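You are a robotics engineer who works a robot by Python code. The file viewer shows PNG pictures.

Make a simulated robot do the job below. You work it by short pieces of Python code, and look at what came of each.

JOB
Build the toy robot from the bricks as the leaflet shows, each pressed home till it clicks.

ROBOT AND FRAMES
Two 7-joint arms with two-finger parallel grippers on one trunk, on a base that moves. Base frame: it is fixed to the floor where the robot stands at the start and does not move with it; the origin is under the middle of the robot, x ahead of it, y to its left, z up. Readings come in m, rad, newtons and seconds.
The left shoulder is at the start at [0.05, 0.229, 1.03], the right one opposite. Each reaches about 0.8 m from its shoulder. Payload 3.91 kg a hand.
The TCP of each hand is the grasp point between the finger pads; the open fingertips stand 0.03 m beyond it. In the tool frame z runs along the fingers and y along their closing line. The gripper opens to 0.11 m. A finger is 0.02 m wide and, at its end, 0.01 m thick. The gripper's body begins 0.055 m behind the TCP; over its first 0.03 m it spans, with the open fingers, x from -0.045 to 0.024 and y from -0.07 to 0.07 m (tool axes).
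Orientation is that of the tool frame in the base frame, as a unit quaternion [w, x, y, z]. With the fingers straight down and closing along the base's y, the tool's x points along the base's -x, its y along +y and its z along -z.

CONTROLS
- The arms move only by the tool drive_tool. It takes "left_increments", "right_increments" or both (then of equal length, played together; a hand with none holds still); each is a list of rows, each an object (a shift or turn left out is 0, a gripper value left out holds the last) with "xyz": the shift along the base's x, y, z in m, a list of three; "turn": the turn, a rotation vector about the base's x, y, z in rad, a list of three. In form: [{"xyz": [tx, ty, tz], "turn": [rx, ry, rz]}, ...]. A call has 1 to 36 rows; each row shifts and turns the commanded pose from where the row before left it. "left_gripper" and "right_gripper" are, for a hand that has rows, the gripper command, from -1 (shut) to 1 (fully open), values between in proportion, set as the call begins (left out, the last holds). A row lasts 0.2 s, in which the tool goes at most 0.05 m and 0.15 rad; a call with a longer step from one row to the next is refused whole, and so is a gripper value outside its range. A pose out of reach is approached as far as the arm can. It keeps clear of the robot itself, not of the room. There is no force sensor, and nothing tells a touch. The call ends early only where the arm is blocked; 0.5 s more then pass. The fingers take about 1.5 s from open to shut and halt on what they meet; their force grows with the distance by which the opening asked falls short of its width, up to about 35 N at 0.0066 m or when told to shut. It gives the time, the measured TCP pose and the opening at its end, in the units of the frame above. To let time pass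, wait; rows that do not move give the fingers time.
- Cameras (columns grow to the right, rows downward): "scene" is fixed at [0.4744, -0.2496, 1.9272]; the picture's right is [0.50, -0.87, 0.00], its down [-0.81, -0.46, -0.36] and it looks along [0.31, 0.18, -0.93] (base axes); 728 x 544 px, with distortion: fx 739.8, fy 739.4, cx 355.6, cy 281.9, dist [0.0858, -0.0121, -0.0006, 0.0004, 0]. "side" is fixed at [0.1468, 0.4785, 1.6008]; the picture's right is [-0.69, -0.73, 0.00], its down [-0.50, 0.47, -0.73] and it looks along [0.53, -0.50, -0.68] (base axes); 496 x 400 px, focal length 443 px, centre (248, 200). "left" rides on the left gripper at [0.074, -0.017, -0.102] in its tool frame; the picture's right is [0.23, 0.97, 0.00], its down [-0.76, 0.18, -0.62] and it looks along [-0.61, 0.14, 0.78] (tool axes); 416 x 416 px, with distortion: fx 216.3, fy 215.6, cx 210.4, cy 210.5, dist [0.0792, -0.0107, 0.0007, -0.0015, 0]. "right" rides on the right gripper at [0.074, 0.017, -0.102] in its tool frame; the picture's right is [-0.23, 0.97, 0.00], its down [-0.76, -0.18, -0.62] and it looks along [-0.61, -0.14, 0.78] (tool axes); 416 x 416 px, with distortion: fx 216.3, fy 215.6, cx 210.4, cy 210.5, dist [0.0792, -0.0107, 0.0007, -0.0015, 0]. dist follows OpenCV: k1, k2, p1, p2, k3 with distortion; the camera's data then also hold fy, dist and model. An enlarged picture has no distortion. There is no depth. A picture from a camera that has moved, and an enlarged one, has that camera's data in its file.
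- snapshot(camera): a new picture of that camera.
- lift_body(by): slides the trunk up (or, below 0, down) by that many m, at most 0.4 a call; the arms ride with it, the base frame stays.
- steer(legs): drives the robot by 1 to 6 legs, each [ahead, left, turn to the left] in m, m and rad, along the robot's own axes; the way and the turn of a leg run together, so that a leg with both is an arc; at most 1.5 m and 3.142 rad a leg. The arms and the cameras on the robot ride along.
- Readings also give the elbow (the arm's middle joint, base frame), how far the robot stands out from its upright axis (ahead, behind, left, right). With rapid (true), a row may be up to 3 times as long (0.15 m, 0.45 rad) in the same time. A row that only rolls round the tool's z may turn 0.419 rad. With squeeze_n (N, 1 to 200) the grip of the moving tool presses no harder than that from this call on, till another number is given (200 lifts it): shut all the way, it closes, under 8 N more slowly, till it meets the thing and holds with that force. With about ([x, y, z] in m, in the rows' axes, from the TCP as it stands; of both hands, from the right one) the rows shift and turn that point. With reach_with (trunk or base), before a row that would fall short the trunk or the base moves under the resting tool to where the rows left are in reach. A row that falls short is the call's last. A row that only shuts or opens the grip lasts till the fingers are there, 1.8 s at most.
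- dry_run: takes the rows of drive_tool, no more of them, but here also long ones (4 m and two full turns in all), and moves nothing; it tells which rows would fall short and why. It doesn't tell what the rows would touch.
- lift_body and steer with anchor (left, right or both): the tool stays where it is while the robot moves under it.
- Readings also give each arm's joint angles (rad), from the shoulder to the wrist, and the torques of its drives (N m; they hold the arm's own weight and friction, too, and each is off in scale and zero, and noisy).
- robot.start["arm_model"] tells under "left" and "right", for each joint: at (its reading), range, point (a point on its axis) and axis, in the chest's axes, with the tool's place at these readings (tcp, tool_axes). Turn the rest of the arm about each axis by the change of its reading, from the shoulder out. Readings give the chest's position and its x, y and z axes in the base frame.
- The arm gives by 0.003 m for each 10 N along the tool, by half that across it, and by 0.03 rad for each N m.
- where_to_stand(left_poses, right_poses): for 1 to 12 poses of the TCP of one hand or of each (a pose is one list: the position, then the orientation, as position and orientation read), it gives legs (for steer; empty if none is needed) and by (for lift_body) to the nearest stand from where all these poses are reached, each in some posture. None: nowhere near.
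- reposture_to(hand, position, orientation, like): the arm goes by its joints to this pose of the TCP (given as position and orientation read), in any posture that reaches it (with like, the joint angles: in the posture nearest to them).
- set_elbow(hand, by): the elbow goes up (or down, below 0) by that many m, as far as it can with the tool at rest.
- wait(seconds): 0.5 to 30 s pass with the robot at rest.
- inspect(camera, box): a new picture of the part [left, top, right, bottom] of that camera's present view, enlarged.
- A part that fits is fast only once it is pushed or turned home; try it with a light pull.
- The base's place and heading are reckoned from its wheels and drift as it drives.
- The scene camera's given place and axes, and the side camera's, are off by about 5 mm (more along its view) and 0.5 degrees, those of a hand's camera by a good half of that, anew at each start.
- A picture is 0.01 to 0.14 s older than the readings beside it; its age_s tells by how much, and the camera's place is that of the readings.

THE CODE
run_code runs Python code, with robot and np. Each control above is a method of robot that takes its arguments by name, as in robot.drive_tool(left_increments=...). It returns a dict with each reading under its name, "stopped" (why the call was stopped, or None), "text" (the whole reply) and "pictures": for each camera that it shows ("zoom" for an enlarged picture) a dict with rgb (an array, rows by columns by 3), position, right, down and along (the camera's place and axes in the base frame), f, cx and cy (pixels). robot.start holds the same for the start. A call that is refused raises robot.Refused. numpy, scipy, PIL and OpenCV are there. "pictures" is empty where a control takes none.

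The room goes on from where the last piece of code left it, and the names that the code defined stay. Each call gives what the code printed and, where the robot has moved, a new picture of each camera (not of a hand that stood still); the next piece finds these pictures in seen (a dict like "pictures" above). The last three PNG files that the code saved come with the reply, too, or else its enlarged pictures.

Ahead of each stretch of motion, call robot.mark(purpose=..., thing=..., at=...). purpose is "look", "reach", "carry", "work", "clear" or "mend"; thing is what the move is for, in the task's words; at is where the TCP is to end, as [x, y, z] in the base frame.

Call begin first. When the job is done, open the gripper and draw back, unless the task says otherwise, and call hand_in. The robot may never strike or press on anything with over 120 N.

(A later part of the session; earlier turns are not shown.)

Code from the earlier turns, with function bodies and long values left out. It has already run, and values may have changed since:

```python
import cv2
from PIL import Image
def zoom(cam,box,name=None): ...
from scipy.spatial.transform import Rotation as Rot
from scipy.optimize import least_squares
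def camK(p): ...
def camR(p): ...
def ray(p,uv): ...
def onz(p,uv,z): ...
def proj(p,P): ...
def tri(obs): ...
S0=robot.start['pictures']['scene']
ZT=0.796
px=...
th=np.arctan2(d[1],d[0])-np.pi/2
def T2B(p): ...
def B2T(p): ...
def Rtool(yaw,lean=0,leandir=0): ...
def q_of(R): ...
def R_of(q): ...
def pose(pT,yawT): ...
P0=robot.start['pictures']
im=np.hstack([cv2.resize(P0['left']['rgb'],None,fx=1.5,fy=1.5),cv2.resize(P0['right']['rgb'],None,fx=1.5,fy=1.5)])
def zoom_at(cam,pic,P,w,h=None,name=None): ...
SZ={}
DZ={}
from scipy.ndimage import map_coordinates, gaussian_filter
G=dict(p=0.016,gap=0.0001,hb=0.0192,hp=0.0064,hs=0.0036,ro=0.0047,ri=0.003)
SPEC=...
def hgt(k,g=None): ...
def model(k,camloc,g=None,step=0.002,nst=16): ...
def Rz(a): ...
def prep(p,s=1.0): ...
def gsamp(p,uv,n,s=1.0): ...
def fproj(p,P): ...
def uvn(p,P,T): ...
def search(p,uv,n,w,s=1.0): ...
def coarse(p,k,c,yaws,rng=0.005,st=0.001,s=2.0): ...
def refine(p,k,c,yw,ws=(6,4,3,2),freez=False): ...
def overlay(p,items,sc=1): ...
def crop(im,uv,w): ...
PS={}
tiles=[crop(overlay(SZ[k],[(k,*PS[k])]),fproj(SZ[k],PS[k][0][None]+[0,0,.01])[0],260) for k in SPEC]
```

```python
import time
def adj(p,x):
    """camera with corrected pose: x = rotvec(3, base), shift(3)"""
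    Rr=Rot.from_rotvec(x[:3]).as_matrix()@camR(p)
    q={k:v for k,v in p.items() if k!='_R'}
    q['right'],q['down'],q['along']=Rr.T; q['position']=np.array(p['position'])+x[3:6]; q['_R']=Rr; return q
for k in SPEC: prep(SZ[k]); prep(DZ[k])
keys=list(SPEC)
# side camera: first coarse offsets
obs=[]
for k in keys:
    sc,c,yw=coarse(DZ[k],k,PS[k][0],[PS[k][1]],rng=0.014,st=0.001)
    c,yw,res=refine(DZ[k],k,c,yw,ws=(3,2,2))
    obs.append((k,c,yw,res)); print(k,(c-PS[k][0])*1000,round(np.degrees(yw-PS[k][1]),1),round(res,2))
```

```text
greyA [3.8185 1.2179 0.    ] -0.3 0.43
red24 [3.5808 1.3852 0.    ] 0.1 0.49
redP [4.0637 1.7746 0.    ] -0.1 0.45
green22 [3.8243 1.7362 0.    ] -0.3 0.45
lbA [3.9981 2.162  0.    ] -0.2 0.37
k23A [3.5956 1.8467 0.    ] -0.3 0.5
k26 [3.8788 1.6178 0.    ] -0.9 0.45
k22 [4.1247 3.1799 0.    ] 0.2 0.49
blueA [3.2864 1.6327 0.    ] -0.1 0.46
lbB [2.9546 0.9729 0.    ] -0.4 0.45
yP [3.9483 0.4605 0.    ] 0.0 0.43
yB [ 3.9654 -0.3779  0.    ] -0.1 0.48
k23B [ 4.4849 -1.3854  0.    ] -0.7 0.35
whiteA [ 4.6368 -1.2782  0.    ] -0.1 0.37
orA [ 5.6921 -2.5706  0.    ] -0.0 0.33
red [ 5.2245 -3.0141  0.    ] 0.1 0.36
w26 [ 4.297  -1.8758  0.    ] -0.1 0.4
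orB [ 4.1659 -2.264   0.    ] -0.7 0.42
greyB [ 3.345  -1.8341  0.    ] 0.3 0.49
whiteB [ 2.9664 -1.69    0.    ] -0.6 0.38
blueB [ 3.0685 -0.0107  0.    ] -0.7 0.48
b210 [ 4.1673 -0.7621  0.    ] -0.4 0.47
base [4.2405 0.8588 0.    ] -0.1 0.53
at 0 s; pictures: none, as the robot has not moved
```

```python
from scipy.sparse import lil_matrix
gk=['gap','hb','hp','hs','ro','ri']
PD={k:(c,yw) for k,c,yw,_ in obs}
xs=np.zeros(6); xd=np.zeros(6)
PJ={k:(PS[k][0].copy(),PS[k][1]) for k in keys}
t0=time.time()
for it in range(3):
    data=[]
    for k in keys:
        for ci,(p,pp) in enumerate([(SZ[k],PS[k]),(DZ[k],PD[k])]):
            if it>0: p=adj(p,[xs,xd][ci]); pp=PJ[k]
            c,yw=pp; R=Rz(yw); cl=(p['position']-c)@R; m,t,kd=model(k,cl); uv,n=uvn(p,m@R.T+c,t@R.T)
            q,st=search(p,uv,n,3 if ci==0 else 2); wt=np.sqrt(np.clip(st/0.015,0,1))
            if k=='base': wt*=0.5
            dm=[]
            for g_ in gk:
                g2=dict(G); g2[g_]+=1e-3; dm.append(model(k,cl,g2)[0]-m)
            data.append((k,ci,m,np.array(dm),q,n,wt))
    def f(x):
        out=[]; cs=[np.r_[x[0:3]*1e-3,x[3:6]*1e-3],np.r_[x[6:9]*1e-3,x[9:12]*1e-3]]
        for k,ci,m,dm,q,n,wt in data:
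            i=18+3*keys.index(k); p=adj([SZ,DZ][ci][k],cs[ci])
            mm=m+np.tensordot(x[12:18],dm,1)
            out.append(wt*np.sum((fproj(p,mm@Rz(PJ[k][1]+x[i+2]*.02).T+PJ[k][0]+np.r_[x[i:i+2]*1e-3,0])-q)*n,1))
        out.append(x[:12]/np.array([8,8,8,4,4,30,8,8,8,4,4,30.])*1.0)
        return np.concatenate(out)
    x0=np.zeros(18+3*len(keys)); x0[:6]=xs*1e3; x0[6:12]=xd*1e3
    if it==0: x0=least_squares(f,x0,max_nfev=4).x
    r=least_squares(f,x0,loss='soft_l1',f_scale=0.5,max_nfev=12,x_scale='jac'); x=r.x
    xs=x[:6]*1e-3; xd=x[6:12]*1e-3
    for j,g_ in enumerate(gk): G[g_]+=x[12+j]*1e-3
    for k in keys:
        i=18+3*keys.index(k); PJ[k]=(PJ[k][0]+np.r_[x[i:i+2]*1e-3,0],PJ[k][1]+x[i+2]*.02)
    print(it,xs*1e3,xd*1e3,{a:round(b*1e3,2) for a,b in G.items()},np.median(np.abs(r.fun)),time.time()-t0)
```

```text
0 [ 2.1359 -2.3535 -4.1874  0.8347 -0.0968  6.9027] [ 6.1622  1.8326  0.7901 -0.8324  0.0965 10.5097] {'p': 16.0, 'gap': np.float64(0.35), 'hb': np.float64(18.76), 'hp': np.float64(5.93), 'hs': np.float64(4.04), 'ro': np.float64(4.55), 'ri': np.float64(2.97)} 0.12639768307442306 31.62254309654236
1 [ 0.7269 -2.6315 -4.2007  1.5008 -1.3759 13.4862] [ 5.3795  1.1654  0.9006 -1.5039  1.3724 13.4124] {'p': 16.0, 'gap': np.float64(0.31), 'hb': np.float64(18.85), 'hp': np.float64(5.96), 'hs': np.float64(4.08), 'ro': np.float64(4.52), 'ri': np.float64(2.98)} 0.11265265524751635 44.26160764694214
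2 [ 0.558  -2.6868 -4.2031  1.7942 -2.0682 15.9137] [ 5.2063  0.9957  0.9003 -1.8026  2.0675 14.7577] {'p': 16.0, 'gap': np.float64(0.29), 'hb': np.float64(18.9), 'hp': np.float64(6.0), 'hs': np.float64(4.07), 'ro': np.float64(4.53), 'ri': np.float64(2.99)} 0.11246810396560003 61.125251054763794
at 0 s; pictures: none, as the robot has not moved
```

```python
AM=robot.start['arm_model']
def rod(a,t):
    K=np.array([[0,-a[2],a[1]],[a[2],0,-a[0]],[-a[1],a[0],0]]); return np.eye(3)+np.sin(t)*K+(1-np.cos(t))*K@K
AX={h:[np.array(a)/np.linalg.norm(a) for a in AM[h]['axis']] for h in AM}
PT={h:np.array(AM[h]['point']) for h in AM}
RNG={h:np.array(AM[h]['range']) for h in AM}
def fk(h,q):
    R=np.eye(3); t=np.zeros(3); pts=[];axs=[]
    for i in range(7):
        pts.append(R@PT[h][i]+t); axs.append(R@AX[h][i])
        Ri=rod(AX[h][i],q[i]-AM[h]['at'][i]); t=t+R@(PT[h][i]-Ri@PT[h][i]); R=R@Ri
    return R@np.array(AM[h]['tcp'])+t, R@np.array(AM[h]['tool_axes']).T, np.array(pts), np.array(axs)
def ik(h,p,R,q0,n=80):
    q=np.array(q0,float)
    for _ in range(n):
        pp,RR,pts,axs=fk(h,q); e_=np.r_[p-pp,0.3*Rot.from_matrix(R@RR.T).as_rotvec()]
        if np.linalg.norm(e_)<2e-4: break
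        J=np.r_[np.cross(axs,pp-pts).T,0.3*axs.T]
        dq=J.T@np.linalg.solve(J@J.T+1e-4*np.eye(6),e_)
        lim=((q<=RNG[h][:,0]+1e-6)&(dq<0))|((q>=RNG[h][:,1]-1e-6)&(dq>0))
        if lim.any():
            J[:,lim]=0; dq=J.T@np.linalg.solve(J@J.T+1e-4*np.eye(6),e_)
        dq*=min(1,0.3/np.abs(dq).max()); q=np.clip(q+dq,RNG[h][:,0],RNG[h][:,1])
    return q,np.linalg.norm(e_)
for k in keys: print(k,B2T(PJ[k][0])[:2],round(np.degrees(PJ[k][1]-th),1))
def chestT(pT,stand):
    x,y,hd,z=stand; return Rz(-hd)@(np.array(pT)-[x,y,z])
for stand in [(-0.2,0.42,0,1.10)]:
    for h,ks in [('left',['base','k23A','greyA','blueA','k26','k22','lbA','lbB','yP','redP']),('right',['base','k23B','greyB','blueB','whiteB','whiteA','red','w26','b210','orA','orB','yB'])]:
        for k in ks:
            pT=B2T(PJ[k][0]); pT[2]=0.82
            q,er=ik(h,chestT(pT,stand),Rtool(0),AM[h]['at'])
            print(h,k,q.round(2),round(er,3),fk(h,q)[2][3].round(2))
```

```text
greyA [0.4107 0.7657] 24.4
red24 [0.2853 0.6563] -11.2
redP [0.2197 0.7904] 23.1
green22 [0.2196 0.7114] 14.4
lbA [0.0999 0.842 ] -3.2
k23A [0.1227 0.7104] 42.1
k26 [0.1742 0.6   ] 64.2
k22 [0.0829 0.5607] 22.7
blueA [0.0615 0.4989] 3.3
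lbB [0.1626 0.4989] 53.0
yP [0.3065 0.4594] 8.9
yB [0.3306 0.3332] 136.6
k23B [0.3727 0.2307] 48.1
whiteA [0.5061 0.2247] 29.8
orA [0.5461 0.0973] -5.0
red [0.4302 0.0271] 15.5
w26 [0.375  0.1233] 6.3
orB [0.2503 0.0874] 52.7
greyB [0.1648 0.0498] -16.4
whiteB [0.0982 0.0624] 30.1
blueB [0.0547 0.2665] 56.1
b210 [0.1861 0.1938] 82.3
base [0.1526 0.3326] -0.4
left base [ 1.5  -0.01 -1.78  1.63 -1.66  1.36 -1.48] 0.0 [ 0.36  0.21 -0.03]
left k23A [ 1.37  1.31 -1.7   2.27 -1.82  1.36 -2.15] 0.0 [ 0.15  0.52 -0.02]
left greyA [ 1.41  0.58 -1.58  0.78 -1.6   1.41 -2.95] 0.0 [ 0.32  0.38 -0.04]
left blueA [ 1.45  0.53 -1.83  2.34 -1.87  1.41 -1.29] 0.0 [ 0.33  0.37 -0.04]
left k26 [ 1.42  0.87 -1.71  2.09 -1.78  1.4  -1.89] 0.0 [ 0.26  0.45 -0.03]
left k22 [ 1.42  0.8  -1.8   2.38 -1.89  1.42 -1.53] 0.0 [ 0.28  0.44 -0.04]
left lbA [ 1.39  1.67 -1.72  2.14 -1.74  1.28 -2.65] 0.0 [ 0.04  0.54 -0.  ]
left lbB [ 1.46  0.54 -1.75  2.02 -1.76  1.4  -1.64] 0.0 [ 0.32  0.37 -0.03]
left yP [ 1.45  0.27 -1.68  1.34 -1.65  1.41 -2.05] 0.0 [ 0.35  0.29 -0.04]
left redP [ 1.4   1.25 -1.65  1.82 -1.69  1.35 -2.55] 0.0 [ 0.17  0.52 -0.02]
right base [ 1.49  0.57 -1.79  2.07 -1.76  1.37 -1.61] 0.0 [ 0.32 -0.38 -0.03]
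right k23B [ 1.44  0.49 -1.65  1.16 -1.62  1.4  -2.47] 0.0 [ 0.33 -0.36 -0.04]
right greyB [ 1.43  1.4  -1.72  2.03 -1.72  1.32 -2.49] 0.0 [ 0.12 -0.53 -0.01]
right blueB [ 1.44  0.85 -1.86  2.48 -1.93  1.41 -1.47] 0.0 [ 0.27 -0.45 -0.03]
right whiteB [ 1.43  1.56 -1.78  2.27 -1.8   1.31 -2.4 ] 0.0 [ 0.07 -0.54 -0.01]
right whiteA [ 1.43  0.11 -1.61  0.33 -1.56  1.4  -2.86] 0.055 [ 0.36 -0.24 -0.04]
right red [ 1.47  0.62 -1.73  0.69 -1.49  1.34 -3.  ] 0.027 [ 0.31 -0.39 -0.03]
right w26 [ 1.43  0.68 -1.62  1.13 -1.61  1.4  -2.69] 0.0 [ 0.3  -0.41 -0.04]
right b210 [ 1.44  0.99 -1.73  2.06 -1.76  1.37 -2.05] 0.0 [ 0.23 -0.48 -0.03]
right orA [ 1.42  0.3  -1.49  0.35 -1.71  1.3  -3.  ] 0.089 [ 0.35 -0.3  -0.04]
right orB [ 1.43  1.1  -1.67  1.74 -1.68  1.36 -2.48] 0.0 [ 0.21 -0.5  -0.02]
right yB [ 1.46  0.35 -1.69  1.3  -1.63  1.39 -2.18] 0.0 [ 0.35 -0.32 -0.04]
at 0 s; pictures: none, as the robot has not moved
```

```python
def leg_to(cur,xy,hd):
    x,y,h=cur; D=Rz(-h)[:2,:2]@(np.array(xy)-[x,y]); f_=hd-h
    V=np.eye(2) if abs(f_)<1e-6 else np.array([[np.sin(f_)/f_,-(1-np.cos(f_))/f_],[(1-np.cos(f_))/f_,np.sin(f_)/f_]])
    a=np.linalg.solve(V,D); return [float(a[0]),float(a[1]),float(f_)]
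tgt=T2B((-0.27,0.38,0)); hd=th+np.radians(8)
lg=leg_to(robot.start['robot x, y, heading'],tgt[:2],hd); print(tgt,hd,lg)
robot.mark(purpose='reach',thing='bricks on the table',at=[float(v) for v in tgt+Rz(hd)@np.array([0.357,-0.215,1.084])])
ST=robot.steer(legs=[lg]); print(ST['text'])
```

```text
[ 0.4087 -0.2341  0.    ] 0.5025519208905751 [0.3430139133889539, -0.33333834415928915, 0.5005519208905751]
time_s: 3.5
left_position: [0.7082, 0.0503, 1.0427]
left_orientation: [0.0, -0.252, 0.968, 0.0]
left_finger_gap: 0.1101
left_joint angles: [1.944, 0.531, -1.382, 1.724, -1.178, 1.878, -1.854]
left_joint torques: [11.61, -0.13, 4.71, -1.82, -0.06, -0.03, -0.07]
left_elbow: [0.494, 0.2352, 1.1361]
right_position: [0.8216, -0.2491, 1.0845]
right_orientation: [-0.001, -0.251, 0.968, 0.001]
right_finger_gap: 0.1099
right_joint angles: [2.075, 0.871, -1.358, 1.88, -1.035, 2.011, -1.976]
right_joint torques: [11.8, -2.07, 3.58, -2.21, -0.01, 0.06, -0.12]
right_elbow: [0.8314, -0.5178, 1.1349]
trunk travel left (down, up): [-0.25, 0.253]
robot x, y, heading: [0.4019, -0.2343, 0.506]
stands out: [0.449, 0.295, 0.433, 0.52]
chest position: [0.405, -0.237, 1.03]
chest axes: [[0.8733, 0.4871, 0.0002], [-0.4871, 0.8733, -0.0003], [-0.0003, 0.0001, 1.0]]
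at 4 s; pictures: scene, right, left, side
```

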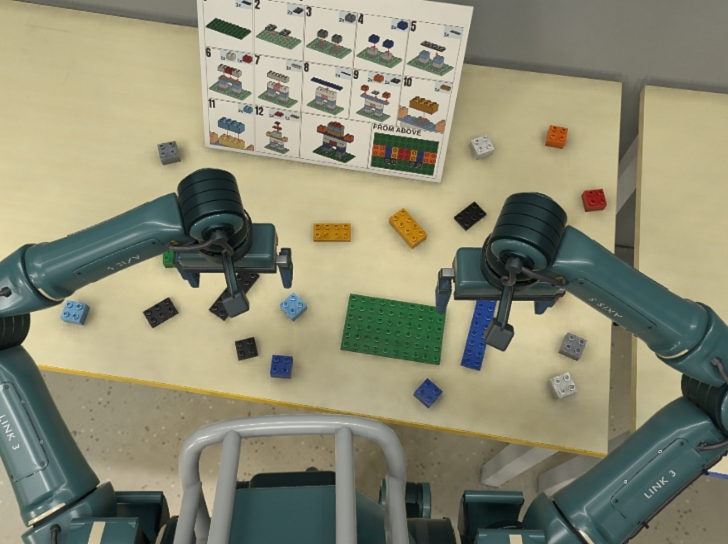

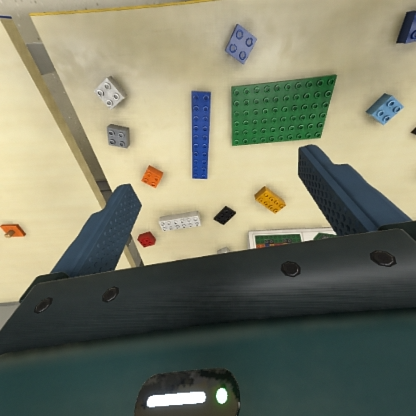

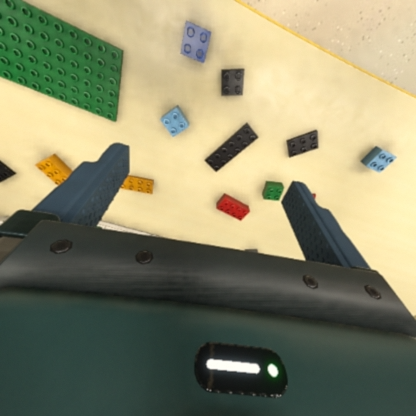

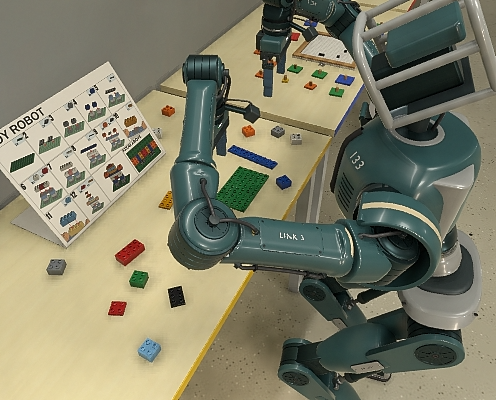

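```python
P1=dict(seen)
a=zoom('side',[256,130,496,400],'s6')
b=zoom('scene',[160,380,480,544],'t6')
c0=np.array(ST['chest position']); Rc=np.array(ST['chest axes']).T
def side_at_y(p,uv,y):
    v=ray(p,uv)[0]@Rc; o=(p['position']-c0)@Rc; t=(y-o[1])/v[1]; X=o+t*v; X[2]+=c0[2]; return X
for n,uv,ys in [('chest',(333,190),(0,0.05,0.1)),('knee L',(281,352),(0.1,0.15)),('knee R',(299,290),(-0.1,-0.15)),('hip L',(430,355),(0.15,0.2)),('pelvis',(400,300),(0,0.05,.1)),('cage',(353,25),(0,-0.1)),('cage',(387,122),(0.1,0.12))]:
    for y in ys: print(n,side_at_y(P1['side'],uv,y))
print(B2T(c0))
```

```text
chest [0.1625 0.     0.9474]
chest [0.1598 0.05   0.9909]
chest [0.1572 0.1    1.0345]
knee L [0.2247 0.1    0.3683]
knee L [0.2169 0.15   0.463 ]
knee R [ 0.2186 -0.1     0.4143]
knee R [ 0.2242 -0.15    0.3446]
hip L [-0.1265  0.15    0.6442]
hip L [-0.1057  0.2     0.7239]
pelvis [-0.0558  0.      0.6213]
pelvis [-0.0438  0.05    0.6866]
pelvis [-0.0319  0.1     0.7518]
cage [0.1772 0.     1.3101]
cage [ 0.1843 -0.1     1.2714]
cage [0.0911 0.1    1.2007]
cage [0.0921 0.12   1.213 ]
[-0.2745  0.3786  1.03  ]
at 4 s; pictures: 070_zoom.png, 071_zoom.png
```

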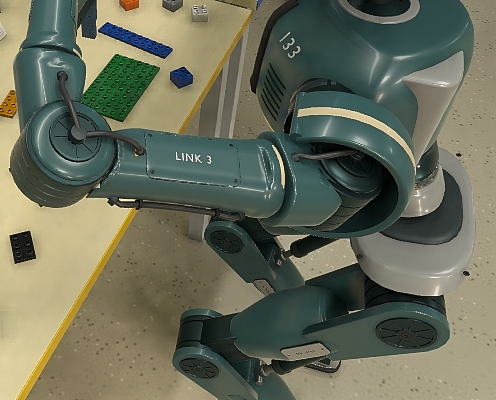

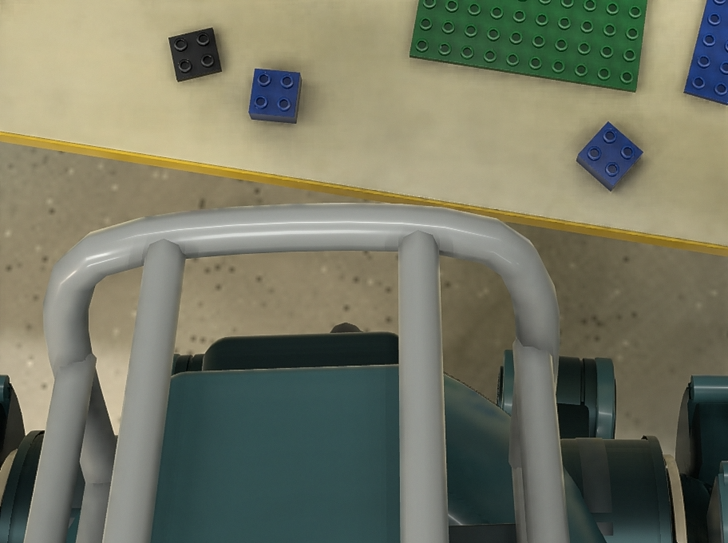

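```python
print({k:v for k,v in ST.items() if k.startswith('left')})
def mosaic(cam,box=(0,0,416,250),T=83,mag=5.0):
    l,t,r,b=box; nx=int(np.ceil((r-l-T)/(T-9)-1e-9))+1 if r-l>T else 1; ny=int(np.ceil((b-t-T)/(T-9)-1e-9))+1 if b-t>T else 1
    tiles=[]
    for y in np.linspace(t,max(t,b-T),ny):
        for x in np.linspace(l,max(l,r-T),nx):
            x=int(min(x,416-T)); y=int(y)
            tiles.append(robot.inspect(camera=cam,box=[x,y,x+T,y+T])['pictures']['zoom'])
    f_=216.3*mag
    ex=np.array([[-z['cx']/z['f'],-z['cy']/z['f'],(z['rgb'].shape[1]-1-z['cx'])/z['f'],(z['rgb'].shape[0]-1-z['cy'])/z['f']] for z in tiles])
    cx,cy=-ex[:,0].min()*f_,-ex[:,1].min()*f_; W=int(ex[:,2].max()*f_+cx); H=int(ex[:,3].max()*f_+cy)
    acc=np.zeros((H,W,3),np.float32); ws=np.zeros((H,W),np.float32)
    for z in tiles:
        s=f_/z['f']; M=np.array([[s,0,cx-s*z['cx']],[0,s,cy-s*z['cy']]]); h,w=z['rgb'].shape[:2]
        wx=np.minimum(np.arange(w),np.arange(w)[::-1]); wy=np.minimum(np.arange(h),np.arange(h)[::-1])
        wt=(np.clip(wy[:,None]-1,0,30)*np.clip(wx[None]-1,0,30)).astype(np.float32)
        wt=cv2.warpAffine(wt,M,(W,H)); im=cv2.warpAffine(z['rgb'].astype(np.float32),M,(W,H),flags=cv2.INTER_CUBIC,borderMode=cv2.BORDER_REPLICATE)
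        acc+=im*wt[...,None]; ws+=wt
    z=tiles[0]
    return dict(rgb=np.clip(acc/np.maximum(ws,1e-6)[...,None],0,255).astype(np.uint8),valid=ws>20,f=f_,cx=cx,cy=cy,position=np.array(z['position']),right=z['right'],down=z['down'],along=z['along'],cam=cam,tiles=[(z['f'],z['cx'],z['cy']) for z in tiles])
t0=time.time()
ML=mosaic('left',(0,0,416,230)); MR=mosaic('right',(70,0,416,250)); print(time.time()-t0, ML['rgb'].shape, ML['tiles'][:3])
Image.fromarray(ML['rgb']).save('a.png'); Image.fromarray(MR['rgb']).save('b.png')
```

```text
{'left_position': [0.7082, 0.0503, 1.0427], 'left_orientation': [0.0, -0.252, 0.968, 0.0], 'left_finger_gap': 0.1101, 'left_joint angles': [1.944, 0.531, -1.382, 1.724, -1.178, 1.878, -1.854], 'left_joint torques': [11.61, -0.13, 4.71, -1.82, -0.06, -0.03, -0.07], 'left_elbow': [0.494, 0.2352, 1.1361]}
29.870259284973145 (1097, 1989, 3) [(1160.2, 1048.0, 1053.7), (1131.0, 716.3, 1046.0), (1120.2, 387.2, 1036.9)]
at 4 s; pictures: a.png, b.png
```

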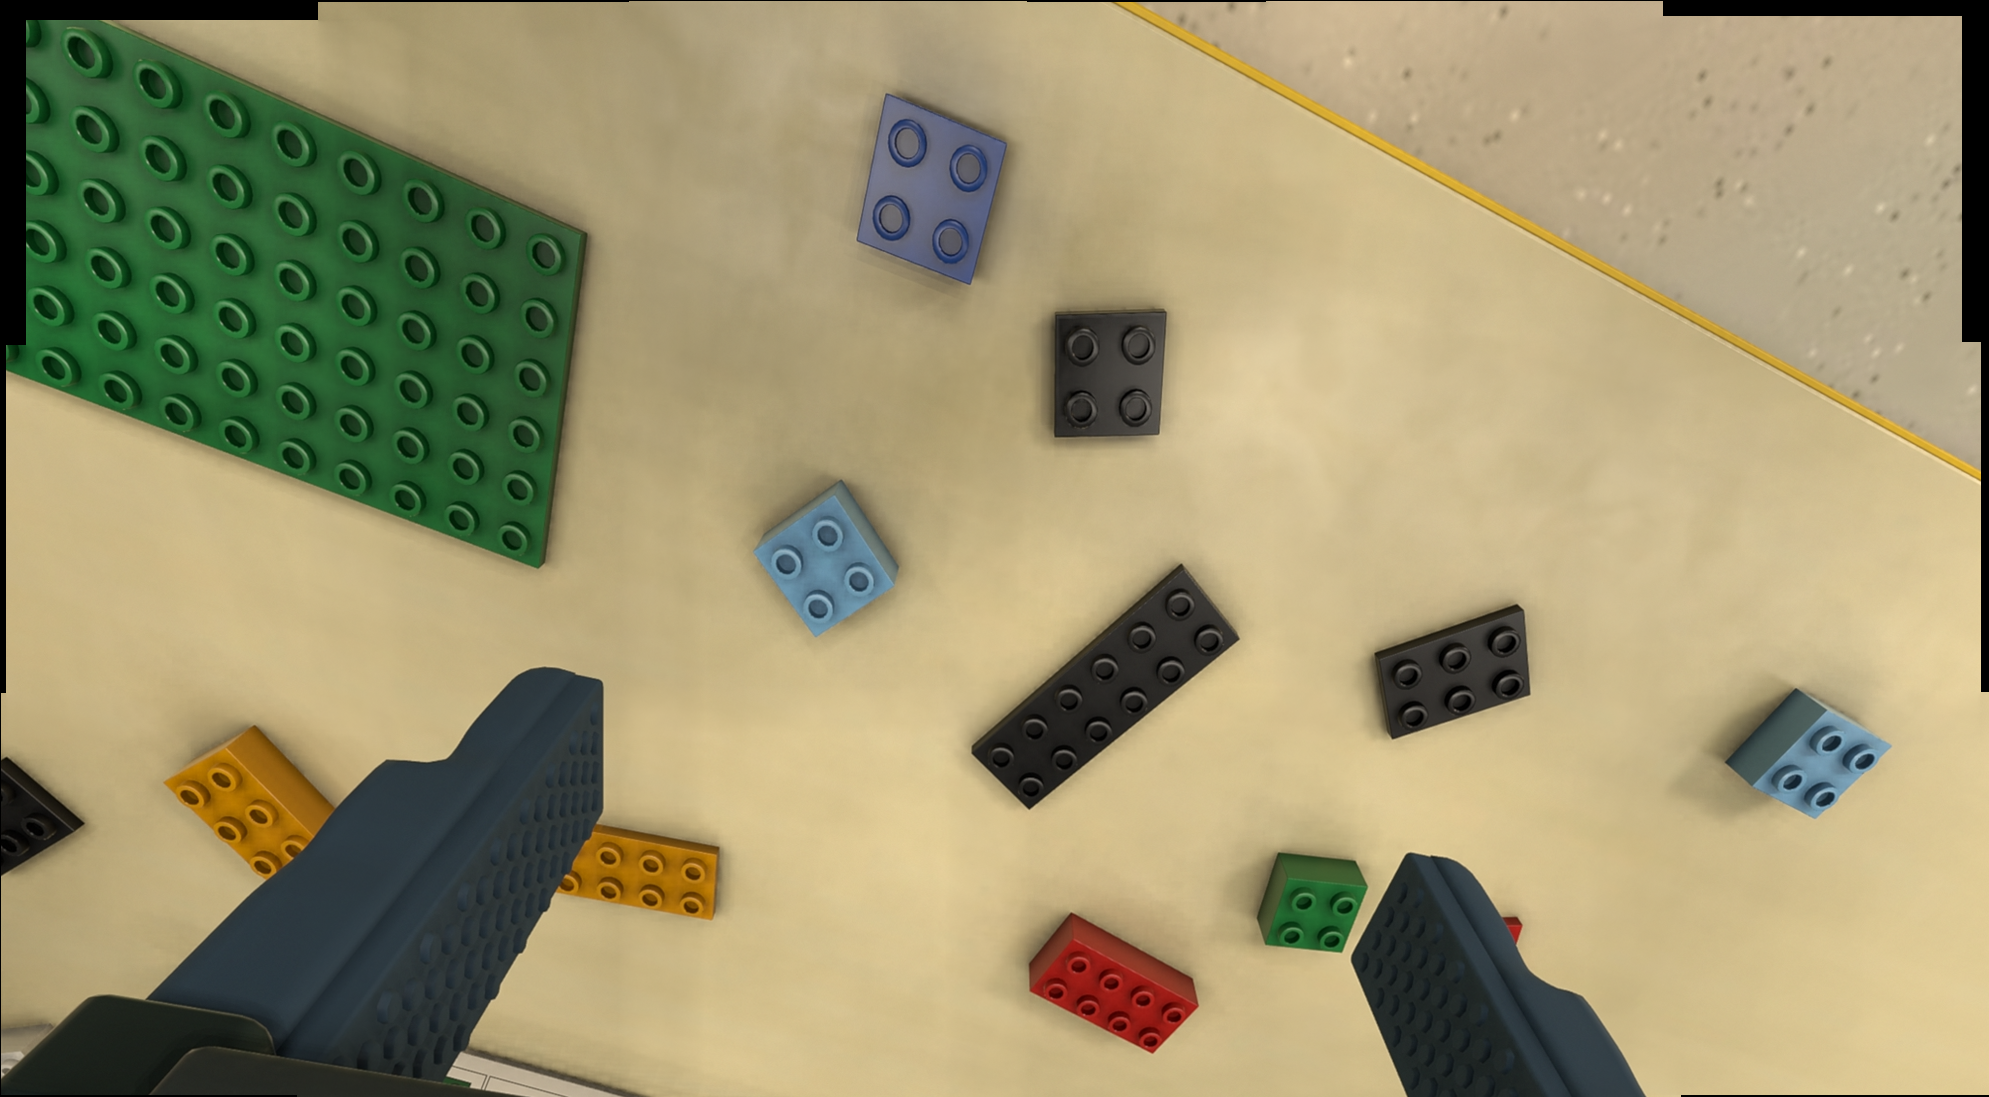

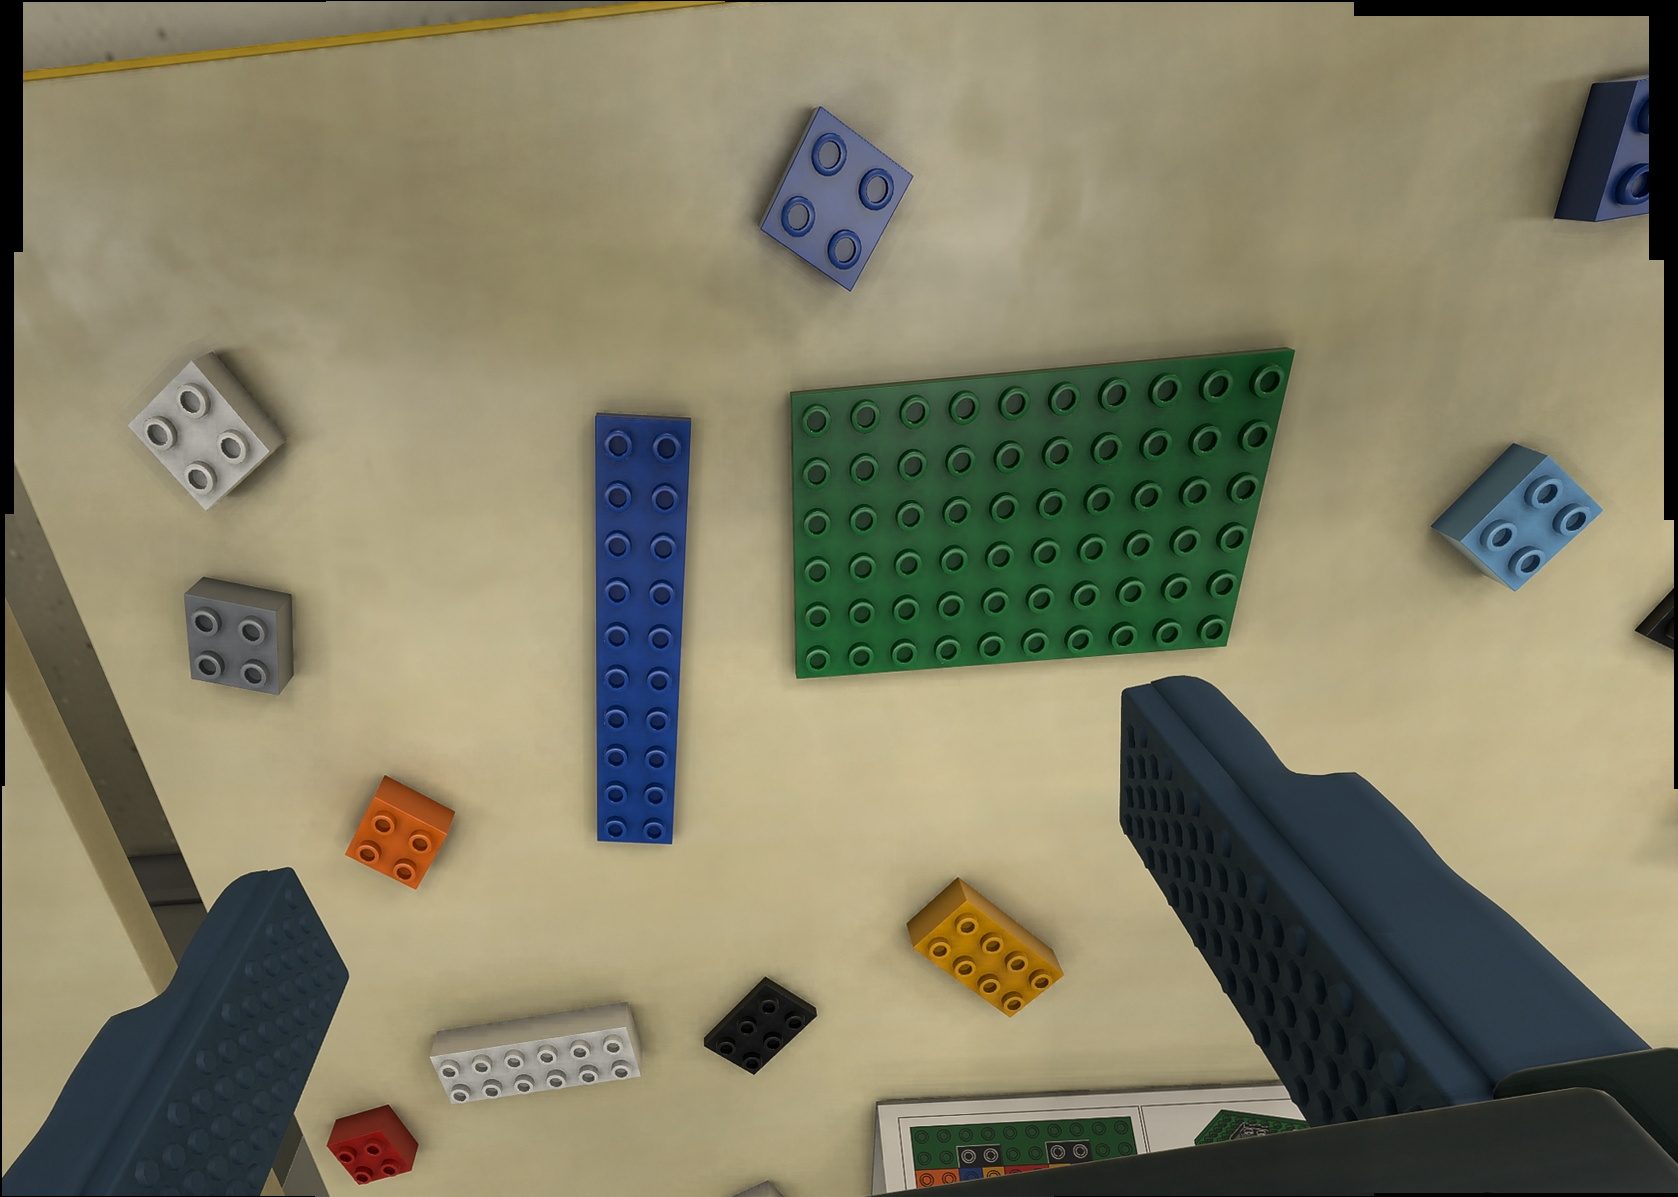

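```python
def prep(p,s=1.0):
    key='_h%g'%s
    if key not in p:
        im=p['rgb'].astype(np.float32)/255
        gx=np.stack([gaussian_filter(im[...,c],s,order=(0,1)) for c in range(3)],-1); gy=np.stack([gaussian_filter(im[...,c],s,order=(1,0)) for c in range(3)],-1)
        if 'valid' in p:
            v=cv2.erode(p['valid'].astype(np.uint8),np.ones((9,9),np.uint8))[...,None]; gx*=v; gy*=v
        p[key]=(gx,gy)
    return p[key]
def top(k,M=None): M=M or PJ; return M[k][0]+[0,0,hgt(k)+G['hs']]
def pnp0(p,cor):
    P=np.array([top(k) for k in cor]); uv=np.array(list(cor.values()),float)
    r=least_squares(lambda x:(fproj(adj(p,x),P)-uv).ravel(),np.zeros(6)); return r.x,np.abs(r.fun).max()
corL={'blueA':(929,192),'k22':(1109,377),'lbB':(822,571),'k26':(1101,700),'k23A':(1459,679),'lbA':(1826,769),'green22':(1317,921),'red24':(1113,1002)}
corR={'blueB':(837,201),'whiteB':(195,439),'greyB':(230,648),'orB':(394,848),'yB':(977,965),'w26':(537,1069),'k23B':(760,1035),'lbB':(1535,528)}
xL,eL=pnp0(ML,corL); xR,eR=pnp0(MR,corR); print(xL*1e3,eL,xR*1e3,eR)
def camfit(p,x,ks,M,ws=(8,5,3,2)):
    prep(p)
    for w in ws:
        pa=adj(p,x); PP=[];TT=[]
        for k in ks:
            c,yw=M[k]; R=Rz(yw); m,t,kd=model(k,(pa['position']-c)@R); PP.append(m@R.T+c); TT.append(t@R.T)
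        PP=np.vstack(PP);TT=np.vstack(TT); uv,n=uvn(pa,PP,TT); q,st=search(pa,uv,n,w); wt=np.sqrt(np.clip(st/0.015,0,1))
        r=least_squares(lambda y:wt*np.sum((fproj(adj(p,y*1e-3),PP)-q)*n,1),x*1e3,loss='cauchy',f_scale=max(.5,w/4)); x=r.x*1e-3
    return x,np.median(np.abs(r.fun[wt>.3]))
kL=list(corL)+['base']; kR=list(corR)+['base','b210','red']
xL,eL=camfit(ML,xL,kL,PJ); xR,eR=camfit(MR,xR,kR,PJ); print(xL*1e3,eL,xR*1e3,eR)
Image.fromarray(overlay(adj(ML,xL),[(k,*PJ[k]) for k in kL])).save('a.png')
```

```text
[ 2.7983 -8.8485 -3.2755  0.7446  2.3209 17.2249] 3.1436932338956467 [-3.0689 -1.9522 -2.1101  1.5438  3.5378 14.6019] 11.436857918027044
[-0.4049 -6.8056 -3.6746  1.3209  3.3169 17.081 ] 0.18428787158320475 [-3.3624  1.1072 -3.3155  2.8749  3.4052 13.3088] 0.1718552458593807
at 4 s; pictures: a.png
```

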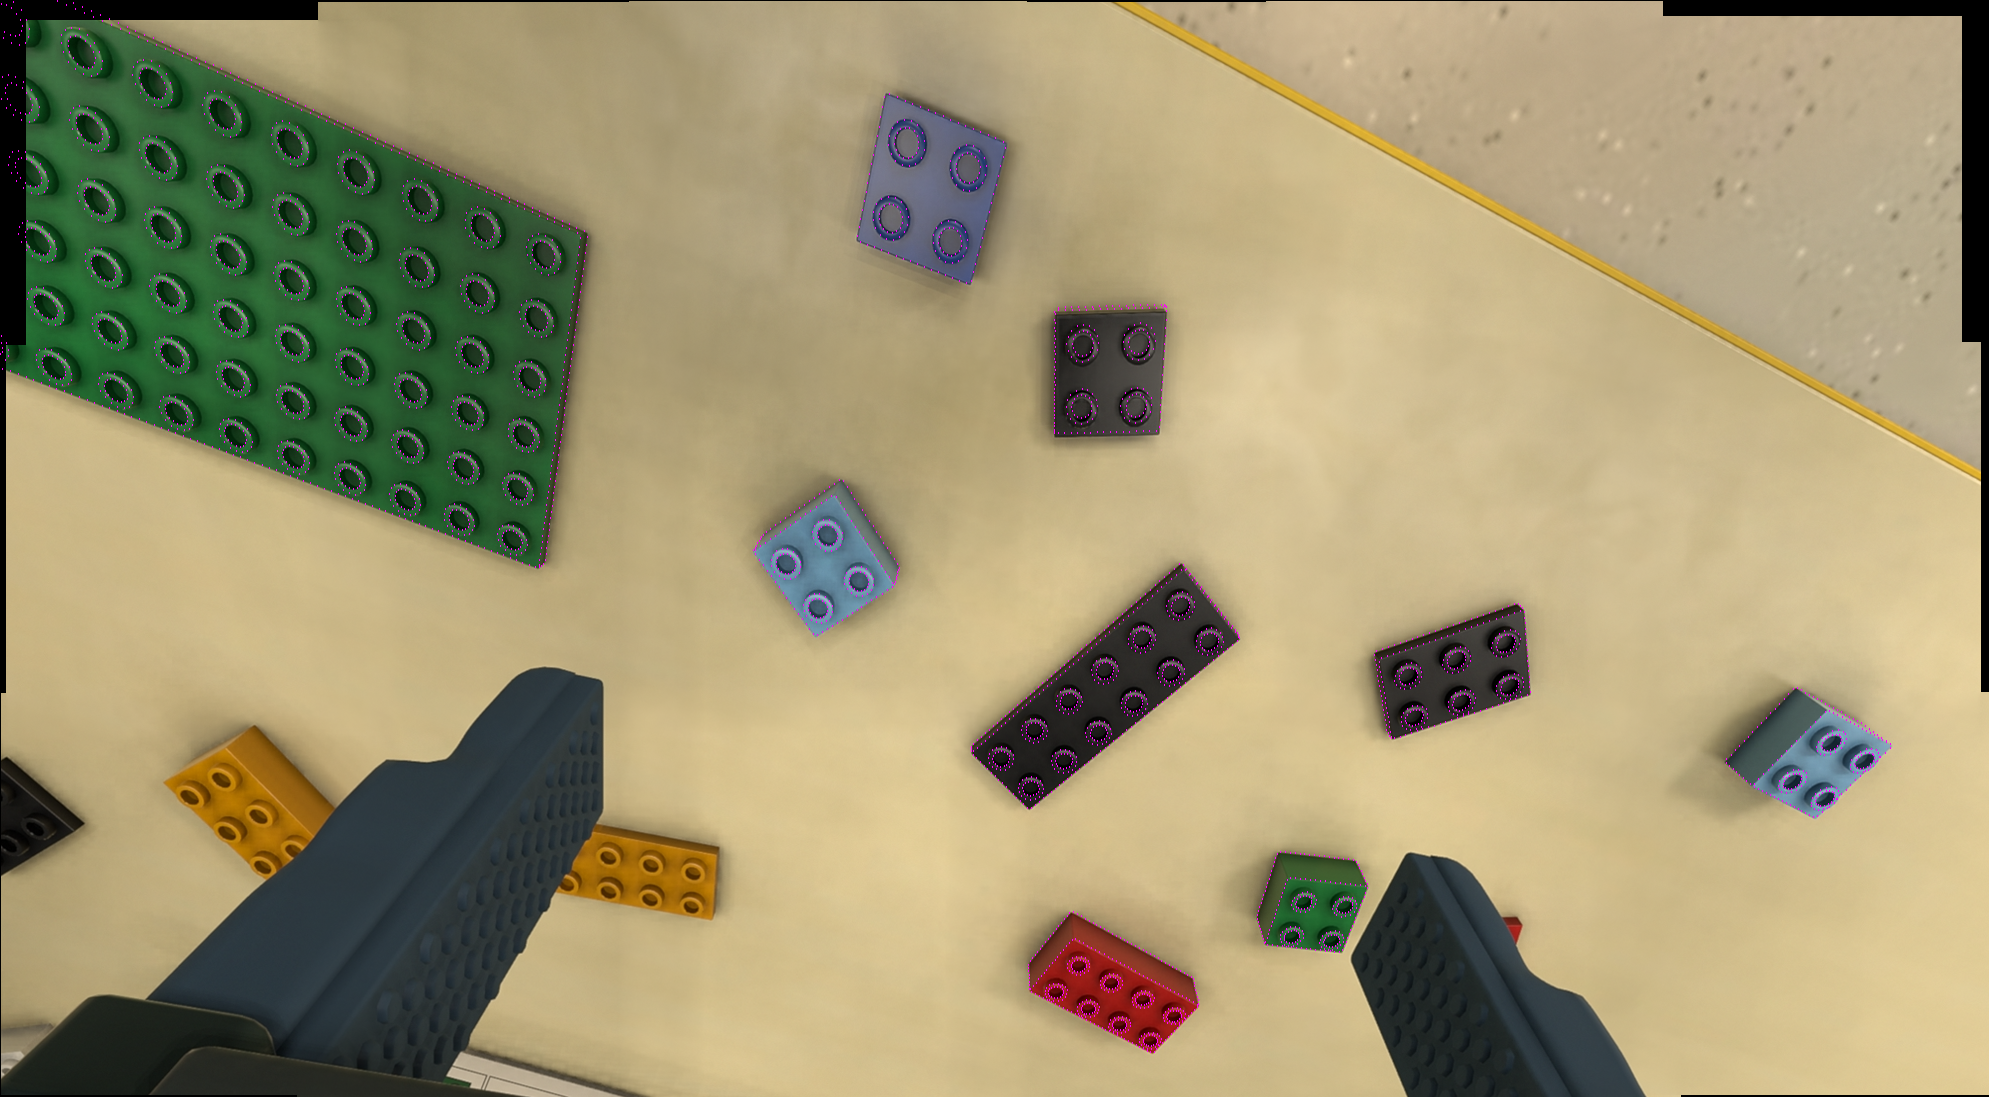

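```python
DZ_=0.015
MAP={k:(PJ[k][0]-[0,0,DZ_],PJ[k][1]) for k in keys}; ZT=0.796-DZ_
X={'scene':xs-np.r_[0,0,0,0,0,DZ_],'side':xd-np.r_[0,0,0,0,0,DZ_],'L':xL-np.r_[0,0,0,0,0,DZ_],'R':xR-np.r_[0,0,0,0,0,DZ_]}
for k in keys: prep(SZ[k]); prep(DZ[k])
views=[('scene',SZ[k],k,2) for k in keys]+[('side',DZ[k],k,2) for k in keys]+[('L',ML,k,3) for k in kL]+[('R',MR,k,3) for k in kR]
cn=list(X)
def GN(blocks,x0,nit=6,fs=0.4,prior=None):
    """blocks: list of (fun(xsub), index list). robust Gauss-Newton with numeric block Jacobians"""
    x=x0.copy(); N=len(x)
    for _ in range(nit):
        H=np.zeros((N,N)); g=np.zeros(N); rs=[]
        for fun,idx,rob in blocks:
            xi=x[idx]; r0=fun(xi); J=np.zeros((len(r0),len(idx)))
            for j in range(len(idx)):
                d=xi.copy(); d[j]+=1e-3; J[:,j]=(fun(d)-r0)/1e-3
            w=1/(1+(r0/fs)**2) if rob else np.ones(len(r0))
            H[np.ix_(idx,idx)]+=J.T@(J*w[:,None]); g[idx]+=J.T@(w*r0)
            if rob: rs.append(np.abs(r0[r0!=0]))
        dx=-np.linalg.solve(H+1e-9*np.eye(N),g); x+=dx
        if np.abs(dx).max()<2e-3: break
    return x,H,(np.median(np.concatenate(rs)) if rs else 0)
t0=time.time()
for it in range(3):
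    blocks=[]
    for cname,p,k,w in views:
        pa=adj(p,X[cname]); c,yw=MAP[k]; R=Rz(yw); cl=(pa['position']-c)@R; m,t,kd=model(k,cl); uv,n=uvn(pa,m@R.T+c,t@R.T)
        q,st=search(pa,uv,n,w); wt=np.sqrt(np.clip(st/0.02,0,1))*(0.5 if k=='base' else 1)*np.where(kd==4,.5,1)
        dm=[]
        for g_ in gk:
            g2=dict(G); g2[g_]+=1e-3; dm.append(model(k,cl,g2)[0]-m)
        dm=np.array(dm)
        def fun(x,p=p,m=m,dm=dm,q=q,n=n,wt=wt,c=c,yw=yw):
            return wt*np.sum((fproj(adj(p,x[:6]*1e-3),(m+np.tensordot(x[6:12],dm,1))@Rz(yw+x[14]*.02).T+c+np.r_[x[12:14]*1e-3,0])-q)*n,1)
        ci=cn.index(cname); i=30+3*keys.index(k)
        blocks.append((fun,list(range(6*ci,6*ci+6))+list(range(24,30))+[i,i+1,i+2],True))
    blocks.append((lambda x:x/np.r_[[8,8,8,5,5,10]*2,[4,4,4,2,2,3]*2],list(range(24)),False))
    x0=np.zeros(30+3*len(keys)); x0[:24]=np.concatenate([X[c]*1e3 for c in cn])
    x,H,res=GN(blocks,x0)
    for ci,c in enumerate(cn): X[c]=x[6*ci:6*ci+6]*1e-3
    for j,g_ in enumerate(gk): G[g_]=float(G[g_]+x[24+j]*1e-3)
    for k in keys:
        i=30+3*keys.index(k); MAP[k]=(MAP[k][0]+np.r_[x[i:i+2]*1e-3,0],MAP[k][1]+x[i+2]*.02)
    print(it,{a:round(b*1e3,2) for a,b in G.items()},res,time.time()-t0)
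for c in cn: print(c,X[c]*1e3)
for k in keys: print(k,B2T(MAP[k][0])[:2],round(np.degrees(MAP[k][1]-th),1))
```

```text
0 {'p': 16.0, 'gap': 0.27, 'hb': 18.83, 'hp': 5.95, 'hs': 4.13, 'ro': 4.52, 'ri': 2.99} 0.12160323673794805 6.4334635734558105
1 {'p': 16.0, 'gap': 0.27, 'hb': 18.81, 'hp': 5.94, 'hs': 4.14, 'ro': 4.52, 'ri': 2.99} 0.11845540686119868 12.76976227760315
2 {'p': 16.0, 'gap': 0.26, 'hb': 18.81, 'hp': 5.93, 'hs': 4.14, 'ro': 4.52, 'ri': 2.99} 0.11836345226206431 19.122118949890137
scene [ 0.4772 -2.468  -2.709   0.3552 -5.2301  0.9887]
side [ 5.0768  0.9367  2.3354 -4.5862 -1.529  -0.386 ]
L [-0.9001 -6.3371 -2.224  -0.5882  0.5402  2.1573]
R [-3.3129  1.2088 -1.8136  1.265   0.5413 -1.7184]
greyA [0.4073 0.7642] 24.4
red24 [0.2821 0.6546] -11.1
redP [0.2163 0.7886] 23.1
green22 [0.2163 0.7096] 14.5
lbA [0.0965 0.8401] -3.1
k23A [0.1194 0.7085] 42.2
k26 [0.171  0.5982] 64.3
k22 [0.0802 0.5589] 23.0
blueA [0.0586 0.4968] 3.4
lbB [0.1596 0.497 ] 53.1
yP [0.3036 0.4578] 9.0
yB [0.3279 0.3316] 136.7
k23B [0.3702 0.2291] 48.2
whiteA [0.5035 0.2234] 29.8
orA [0.5437 0.0961] -5.0
red [0.4279 0.0256] 15.6
w26 [0.3726 0.1217] 6.4
orB [0.2479 0.0857] 52.7
greyB [0.1625 0.0479] -16.3
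whiteB [0.0959 0.0603] 30.2
blueB [0.0521 0.2645] 56.2
b210 [0.1835 0.192 ] 82.4
base [0.1499 0.3307] -0.3
at 4 s; pictures: none, as the robot has not moved
```

```python
for nm,rd,pics in [('start',robot.start,P0),('now',ST,P1)]:
    for h in ['left','right']:
        R=R_of(rd[h+'_orientation']); p=pics[h]
        print(nm,h,(p['position']-rd[h+'_position'])@R, (R.T@camR(p)).T.ravel())
        pp,RR,_,_=fk(h,rd[h+'_joint angles']); print('   fk',np.array(rd['chest position'])+np.array(rd['chest axes']).T@pp, rd[h+'_position'], p['position'])
print(ML['position'],MR['position'])
def crp(im,uv,w,s): 
    return cv2.resize(crop(im,np.array(uv),w),None,fx=s,fy=s,interpolation=cv2.INTER_CUBIC)
g_=lambda im:(np.clip((im/255.)**0.55,0,1)*255).astype(np.uint8)
Image.fromarray(g_(np.vstack([np.hstack([crp(ML['rgb'],(570,760),260,2.5),crp(ML['rgb'],(1410,920),260,2.5)]),np.hstack([crp(MR['rgb'],(290,940),260,2.5),crp(MR['rgb'],(1160,770),260,2.5)])]))).save('a.png')
```

```text
start left [ 0.0732 -0.018  -0.103 ] [ 0.2265  0.974  -0.0015 -0.7613  0.1761 -0.624  -0.6075  0.1425  0.7814]
   fk [0.4043 0.1026 1.0434] [0.4038, 0.1029, 1.0431] [0.3306 0.0848 1.1461]
start right [ 0.0755  0.0166 -0.1034] [-0.2282  0.9736 -0.0032 -0.7614 -0.1805 -0.6227 -0.6068 -0.1397  0.7825]
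   fk [ 0.3567 -0.2147  1.0841] [0.3572, -0.2153, 1.0836] [ 0.2817 -0.1985  1.187 ]
now left [ 0.0743 -0.0186 -0.1029] [ 0.228   0.9737 -0.0007 -0.7614  0.1778 -0.6234 -0.6069  0.1427  0.7819]
   fk [0.7084 0.0488 1.0431] [0.7082, 0.0503, 1.0427] [ 0.6524 -0.0022  1.1456]
now right [ 0.0755  0.0158 -0.1014] [-0.2255  0.9742  0.0006 -0.7607 -0.1757 -0.6248 -0.6086 -0.1414  0.7808]
   fk [ 0.8209 -0.2509  1.0844] [0.8216, -0.2491, 1.0845] [ 0.7482 -0.2721  1.186 ]
[ 0.6524 -0.0022  1.1456] [ 0.7482 -0.2721  1.186 ]
at 4 s; pictures: a.png
```

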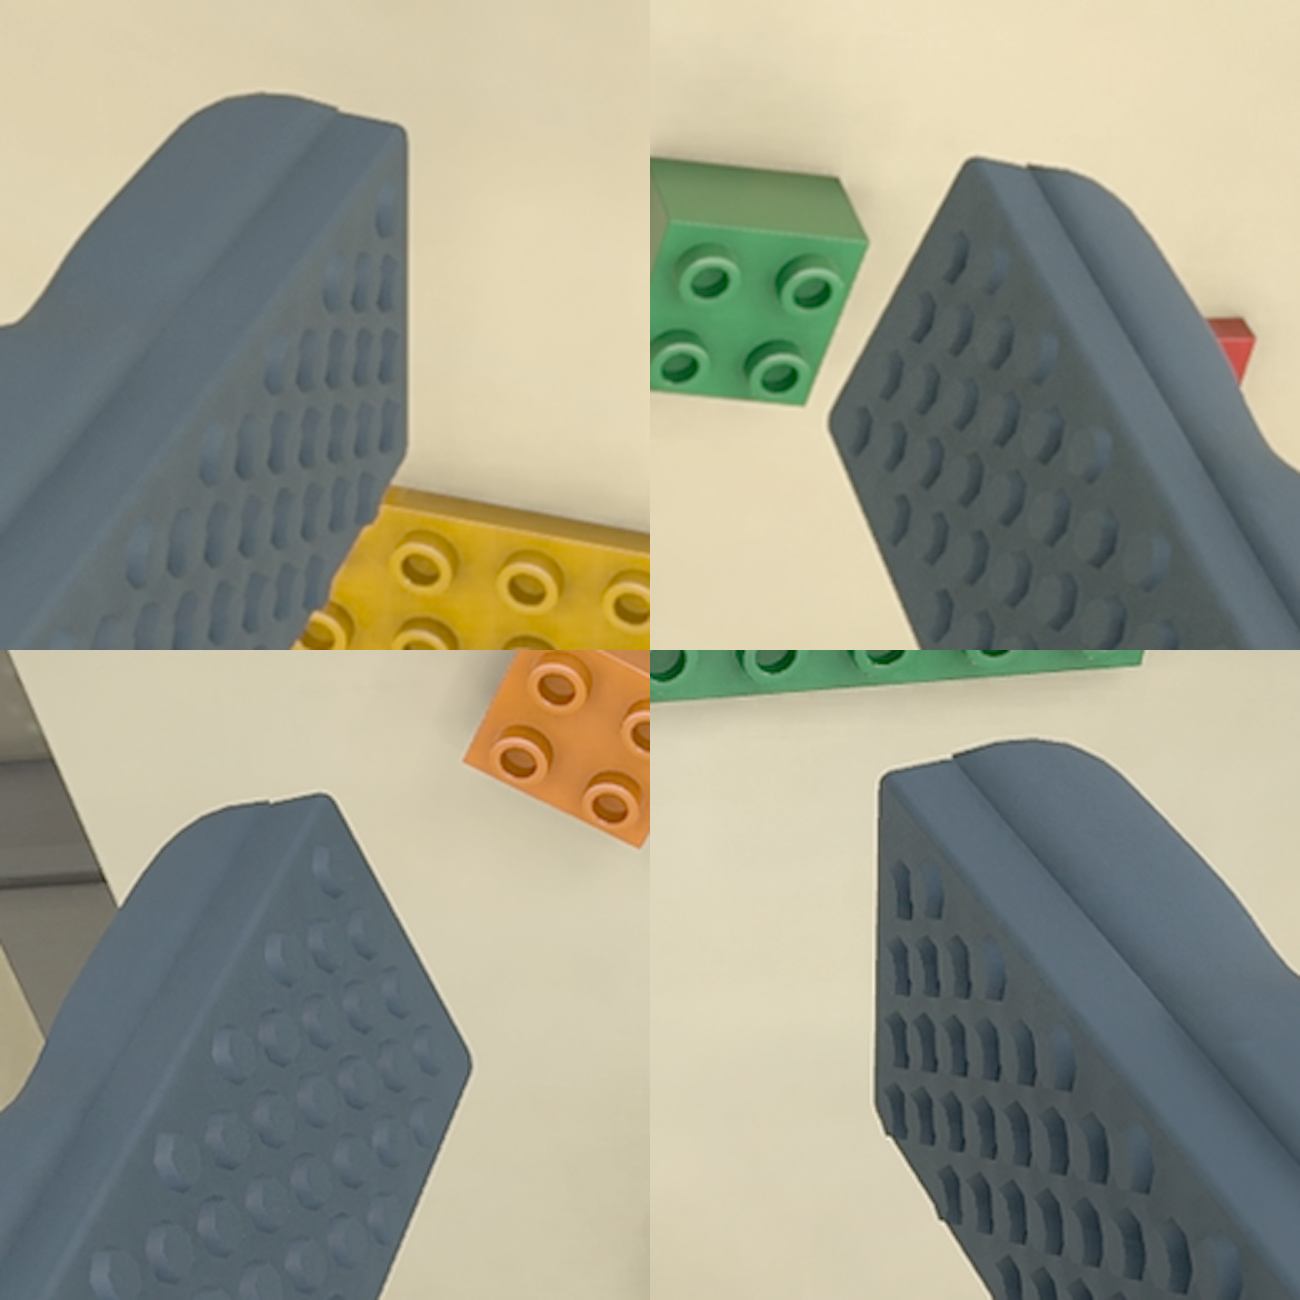

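```python
def nominal_cam(h):
    s=1 if h=='left' else -1
    al=np.array([-0.6075,0.1415*s,0.7817]); al/=np.linalg.norm(al); ri=np.array([0.227*s,0.9739,0]); ri-=al*(ri@al); ri/=np.linalg.norm(ri)
    return np.array([ri,np.cross(al,ri),al]).T, np.array([0.074,-0.017*s,-0.102])
FC={'left':[((603.2,680.8),(1,-1)),((603.2,812),(-1,-1)),((1408,852),(1,1)),((1350.4,960),(-1,1))],
    'right':[((292,866.8),(1,-1)),((349.6,976.8),(-1,-1)),((1122,690),(1,1)),((1120,823.2),(-1,1))]}
for h,M,xc in [('left',ML,X['L']),('right',MR,X['R'])]:
    Rn,tn=nominal_cam(h)
    Rtl=camR(M)@Rn.T          # tool orientation implied by the given camera pose
    Rtrue=Rtl.T@camR(adj(M,xc))
    for nm,Rc_ in [('nom',Rn),('fit',Rtrue)]:
      for hy in [0.055,0.0558]:
        def f(x):
            P=np.array([(sx*(0.01+x[3]*1e-3),sy*hy,0.03) for _,(sx,sy) in FC[h]]); C=(P-tn-x[:3]*1e-3)@Rc_
            return (np.c_[M['f']*C[:,0]/C[:,2]+M['cx'],M['f']*C[:,1]/C[:,2]+M['cy']]-np.array([u for u,_ in FC[h]])).ravel()
        r=least_squares(f,np.zeros(4)); print(h,nm,hy,r.x,np.abs(r.fun).max())
    print(h,'shift from table fit, tool axes',xc[3:]@Rtl*1e3,'rot',Rot.from_matrix(Rtrue@Rn.T).as_rotvec()*1e3)
```

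```text
left nom 0.055 [-1.1021 -1.3519  0.4286 -0.4292] 0.4870135940562932
left nom 0.0558 [-0.0418 -1.6188 -1.4852 -0.29  ] 0.48701376646954486
left fit 0.055 [-0.3488 -0.5999  0.6575 -0.4004] 0.41146653247631093
left fit 0.0558 [ 0.7225 -0.8559 -1.253  -0.2608] 0.41146670531691143
left shift from table fit, tool axes [ 0.2505  0.7601 -2.1567] rot [ 3.8801 -5.0911  2.2226]
right nom 0.055 [-1.1209 -1.6428  5.1928 -0.4755] 2.069322582403629
right nom 0.0558 [-0.0608 -1.4194  3.3483 -0.3369] 2.0693220721193484
right fit 0.055 [-1.5109 -1.1631  5.0777 -0.4913] 1.9417494119169305
right fit 0.0558 [-0.4565 -0.9328  3.2315 -0.3529] 1.9417489071845466
right shift from table fit, tool axes [-1.3688 -0.1461  1.718 ] rot [2.3039 2.667  1.818 ]
at 4 s; pictures: none, as the robot has not moved
```

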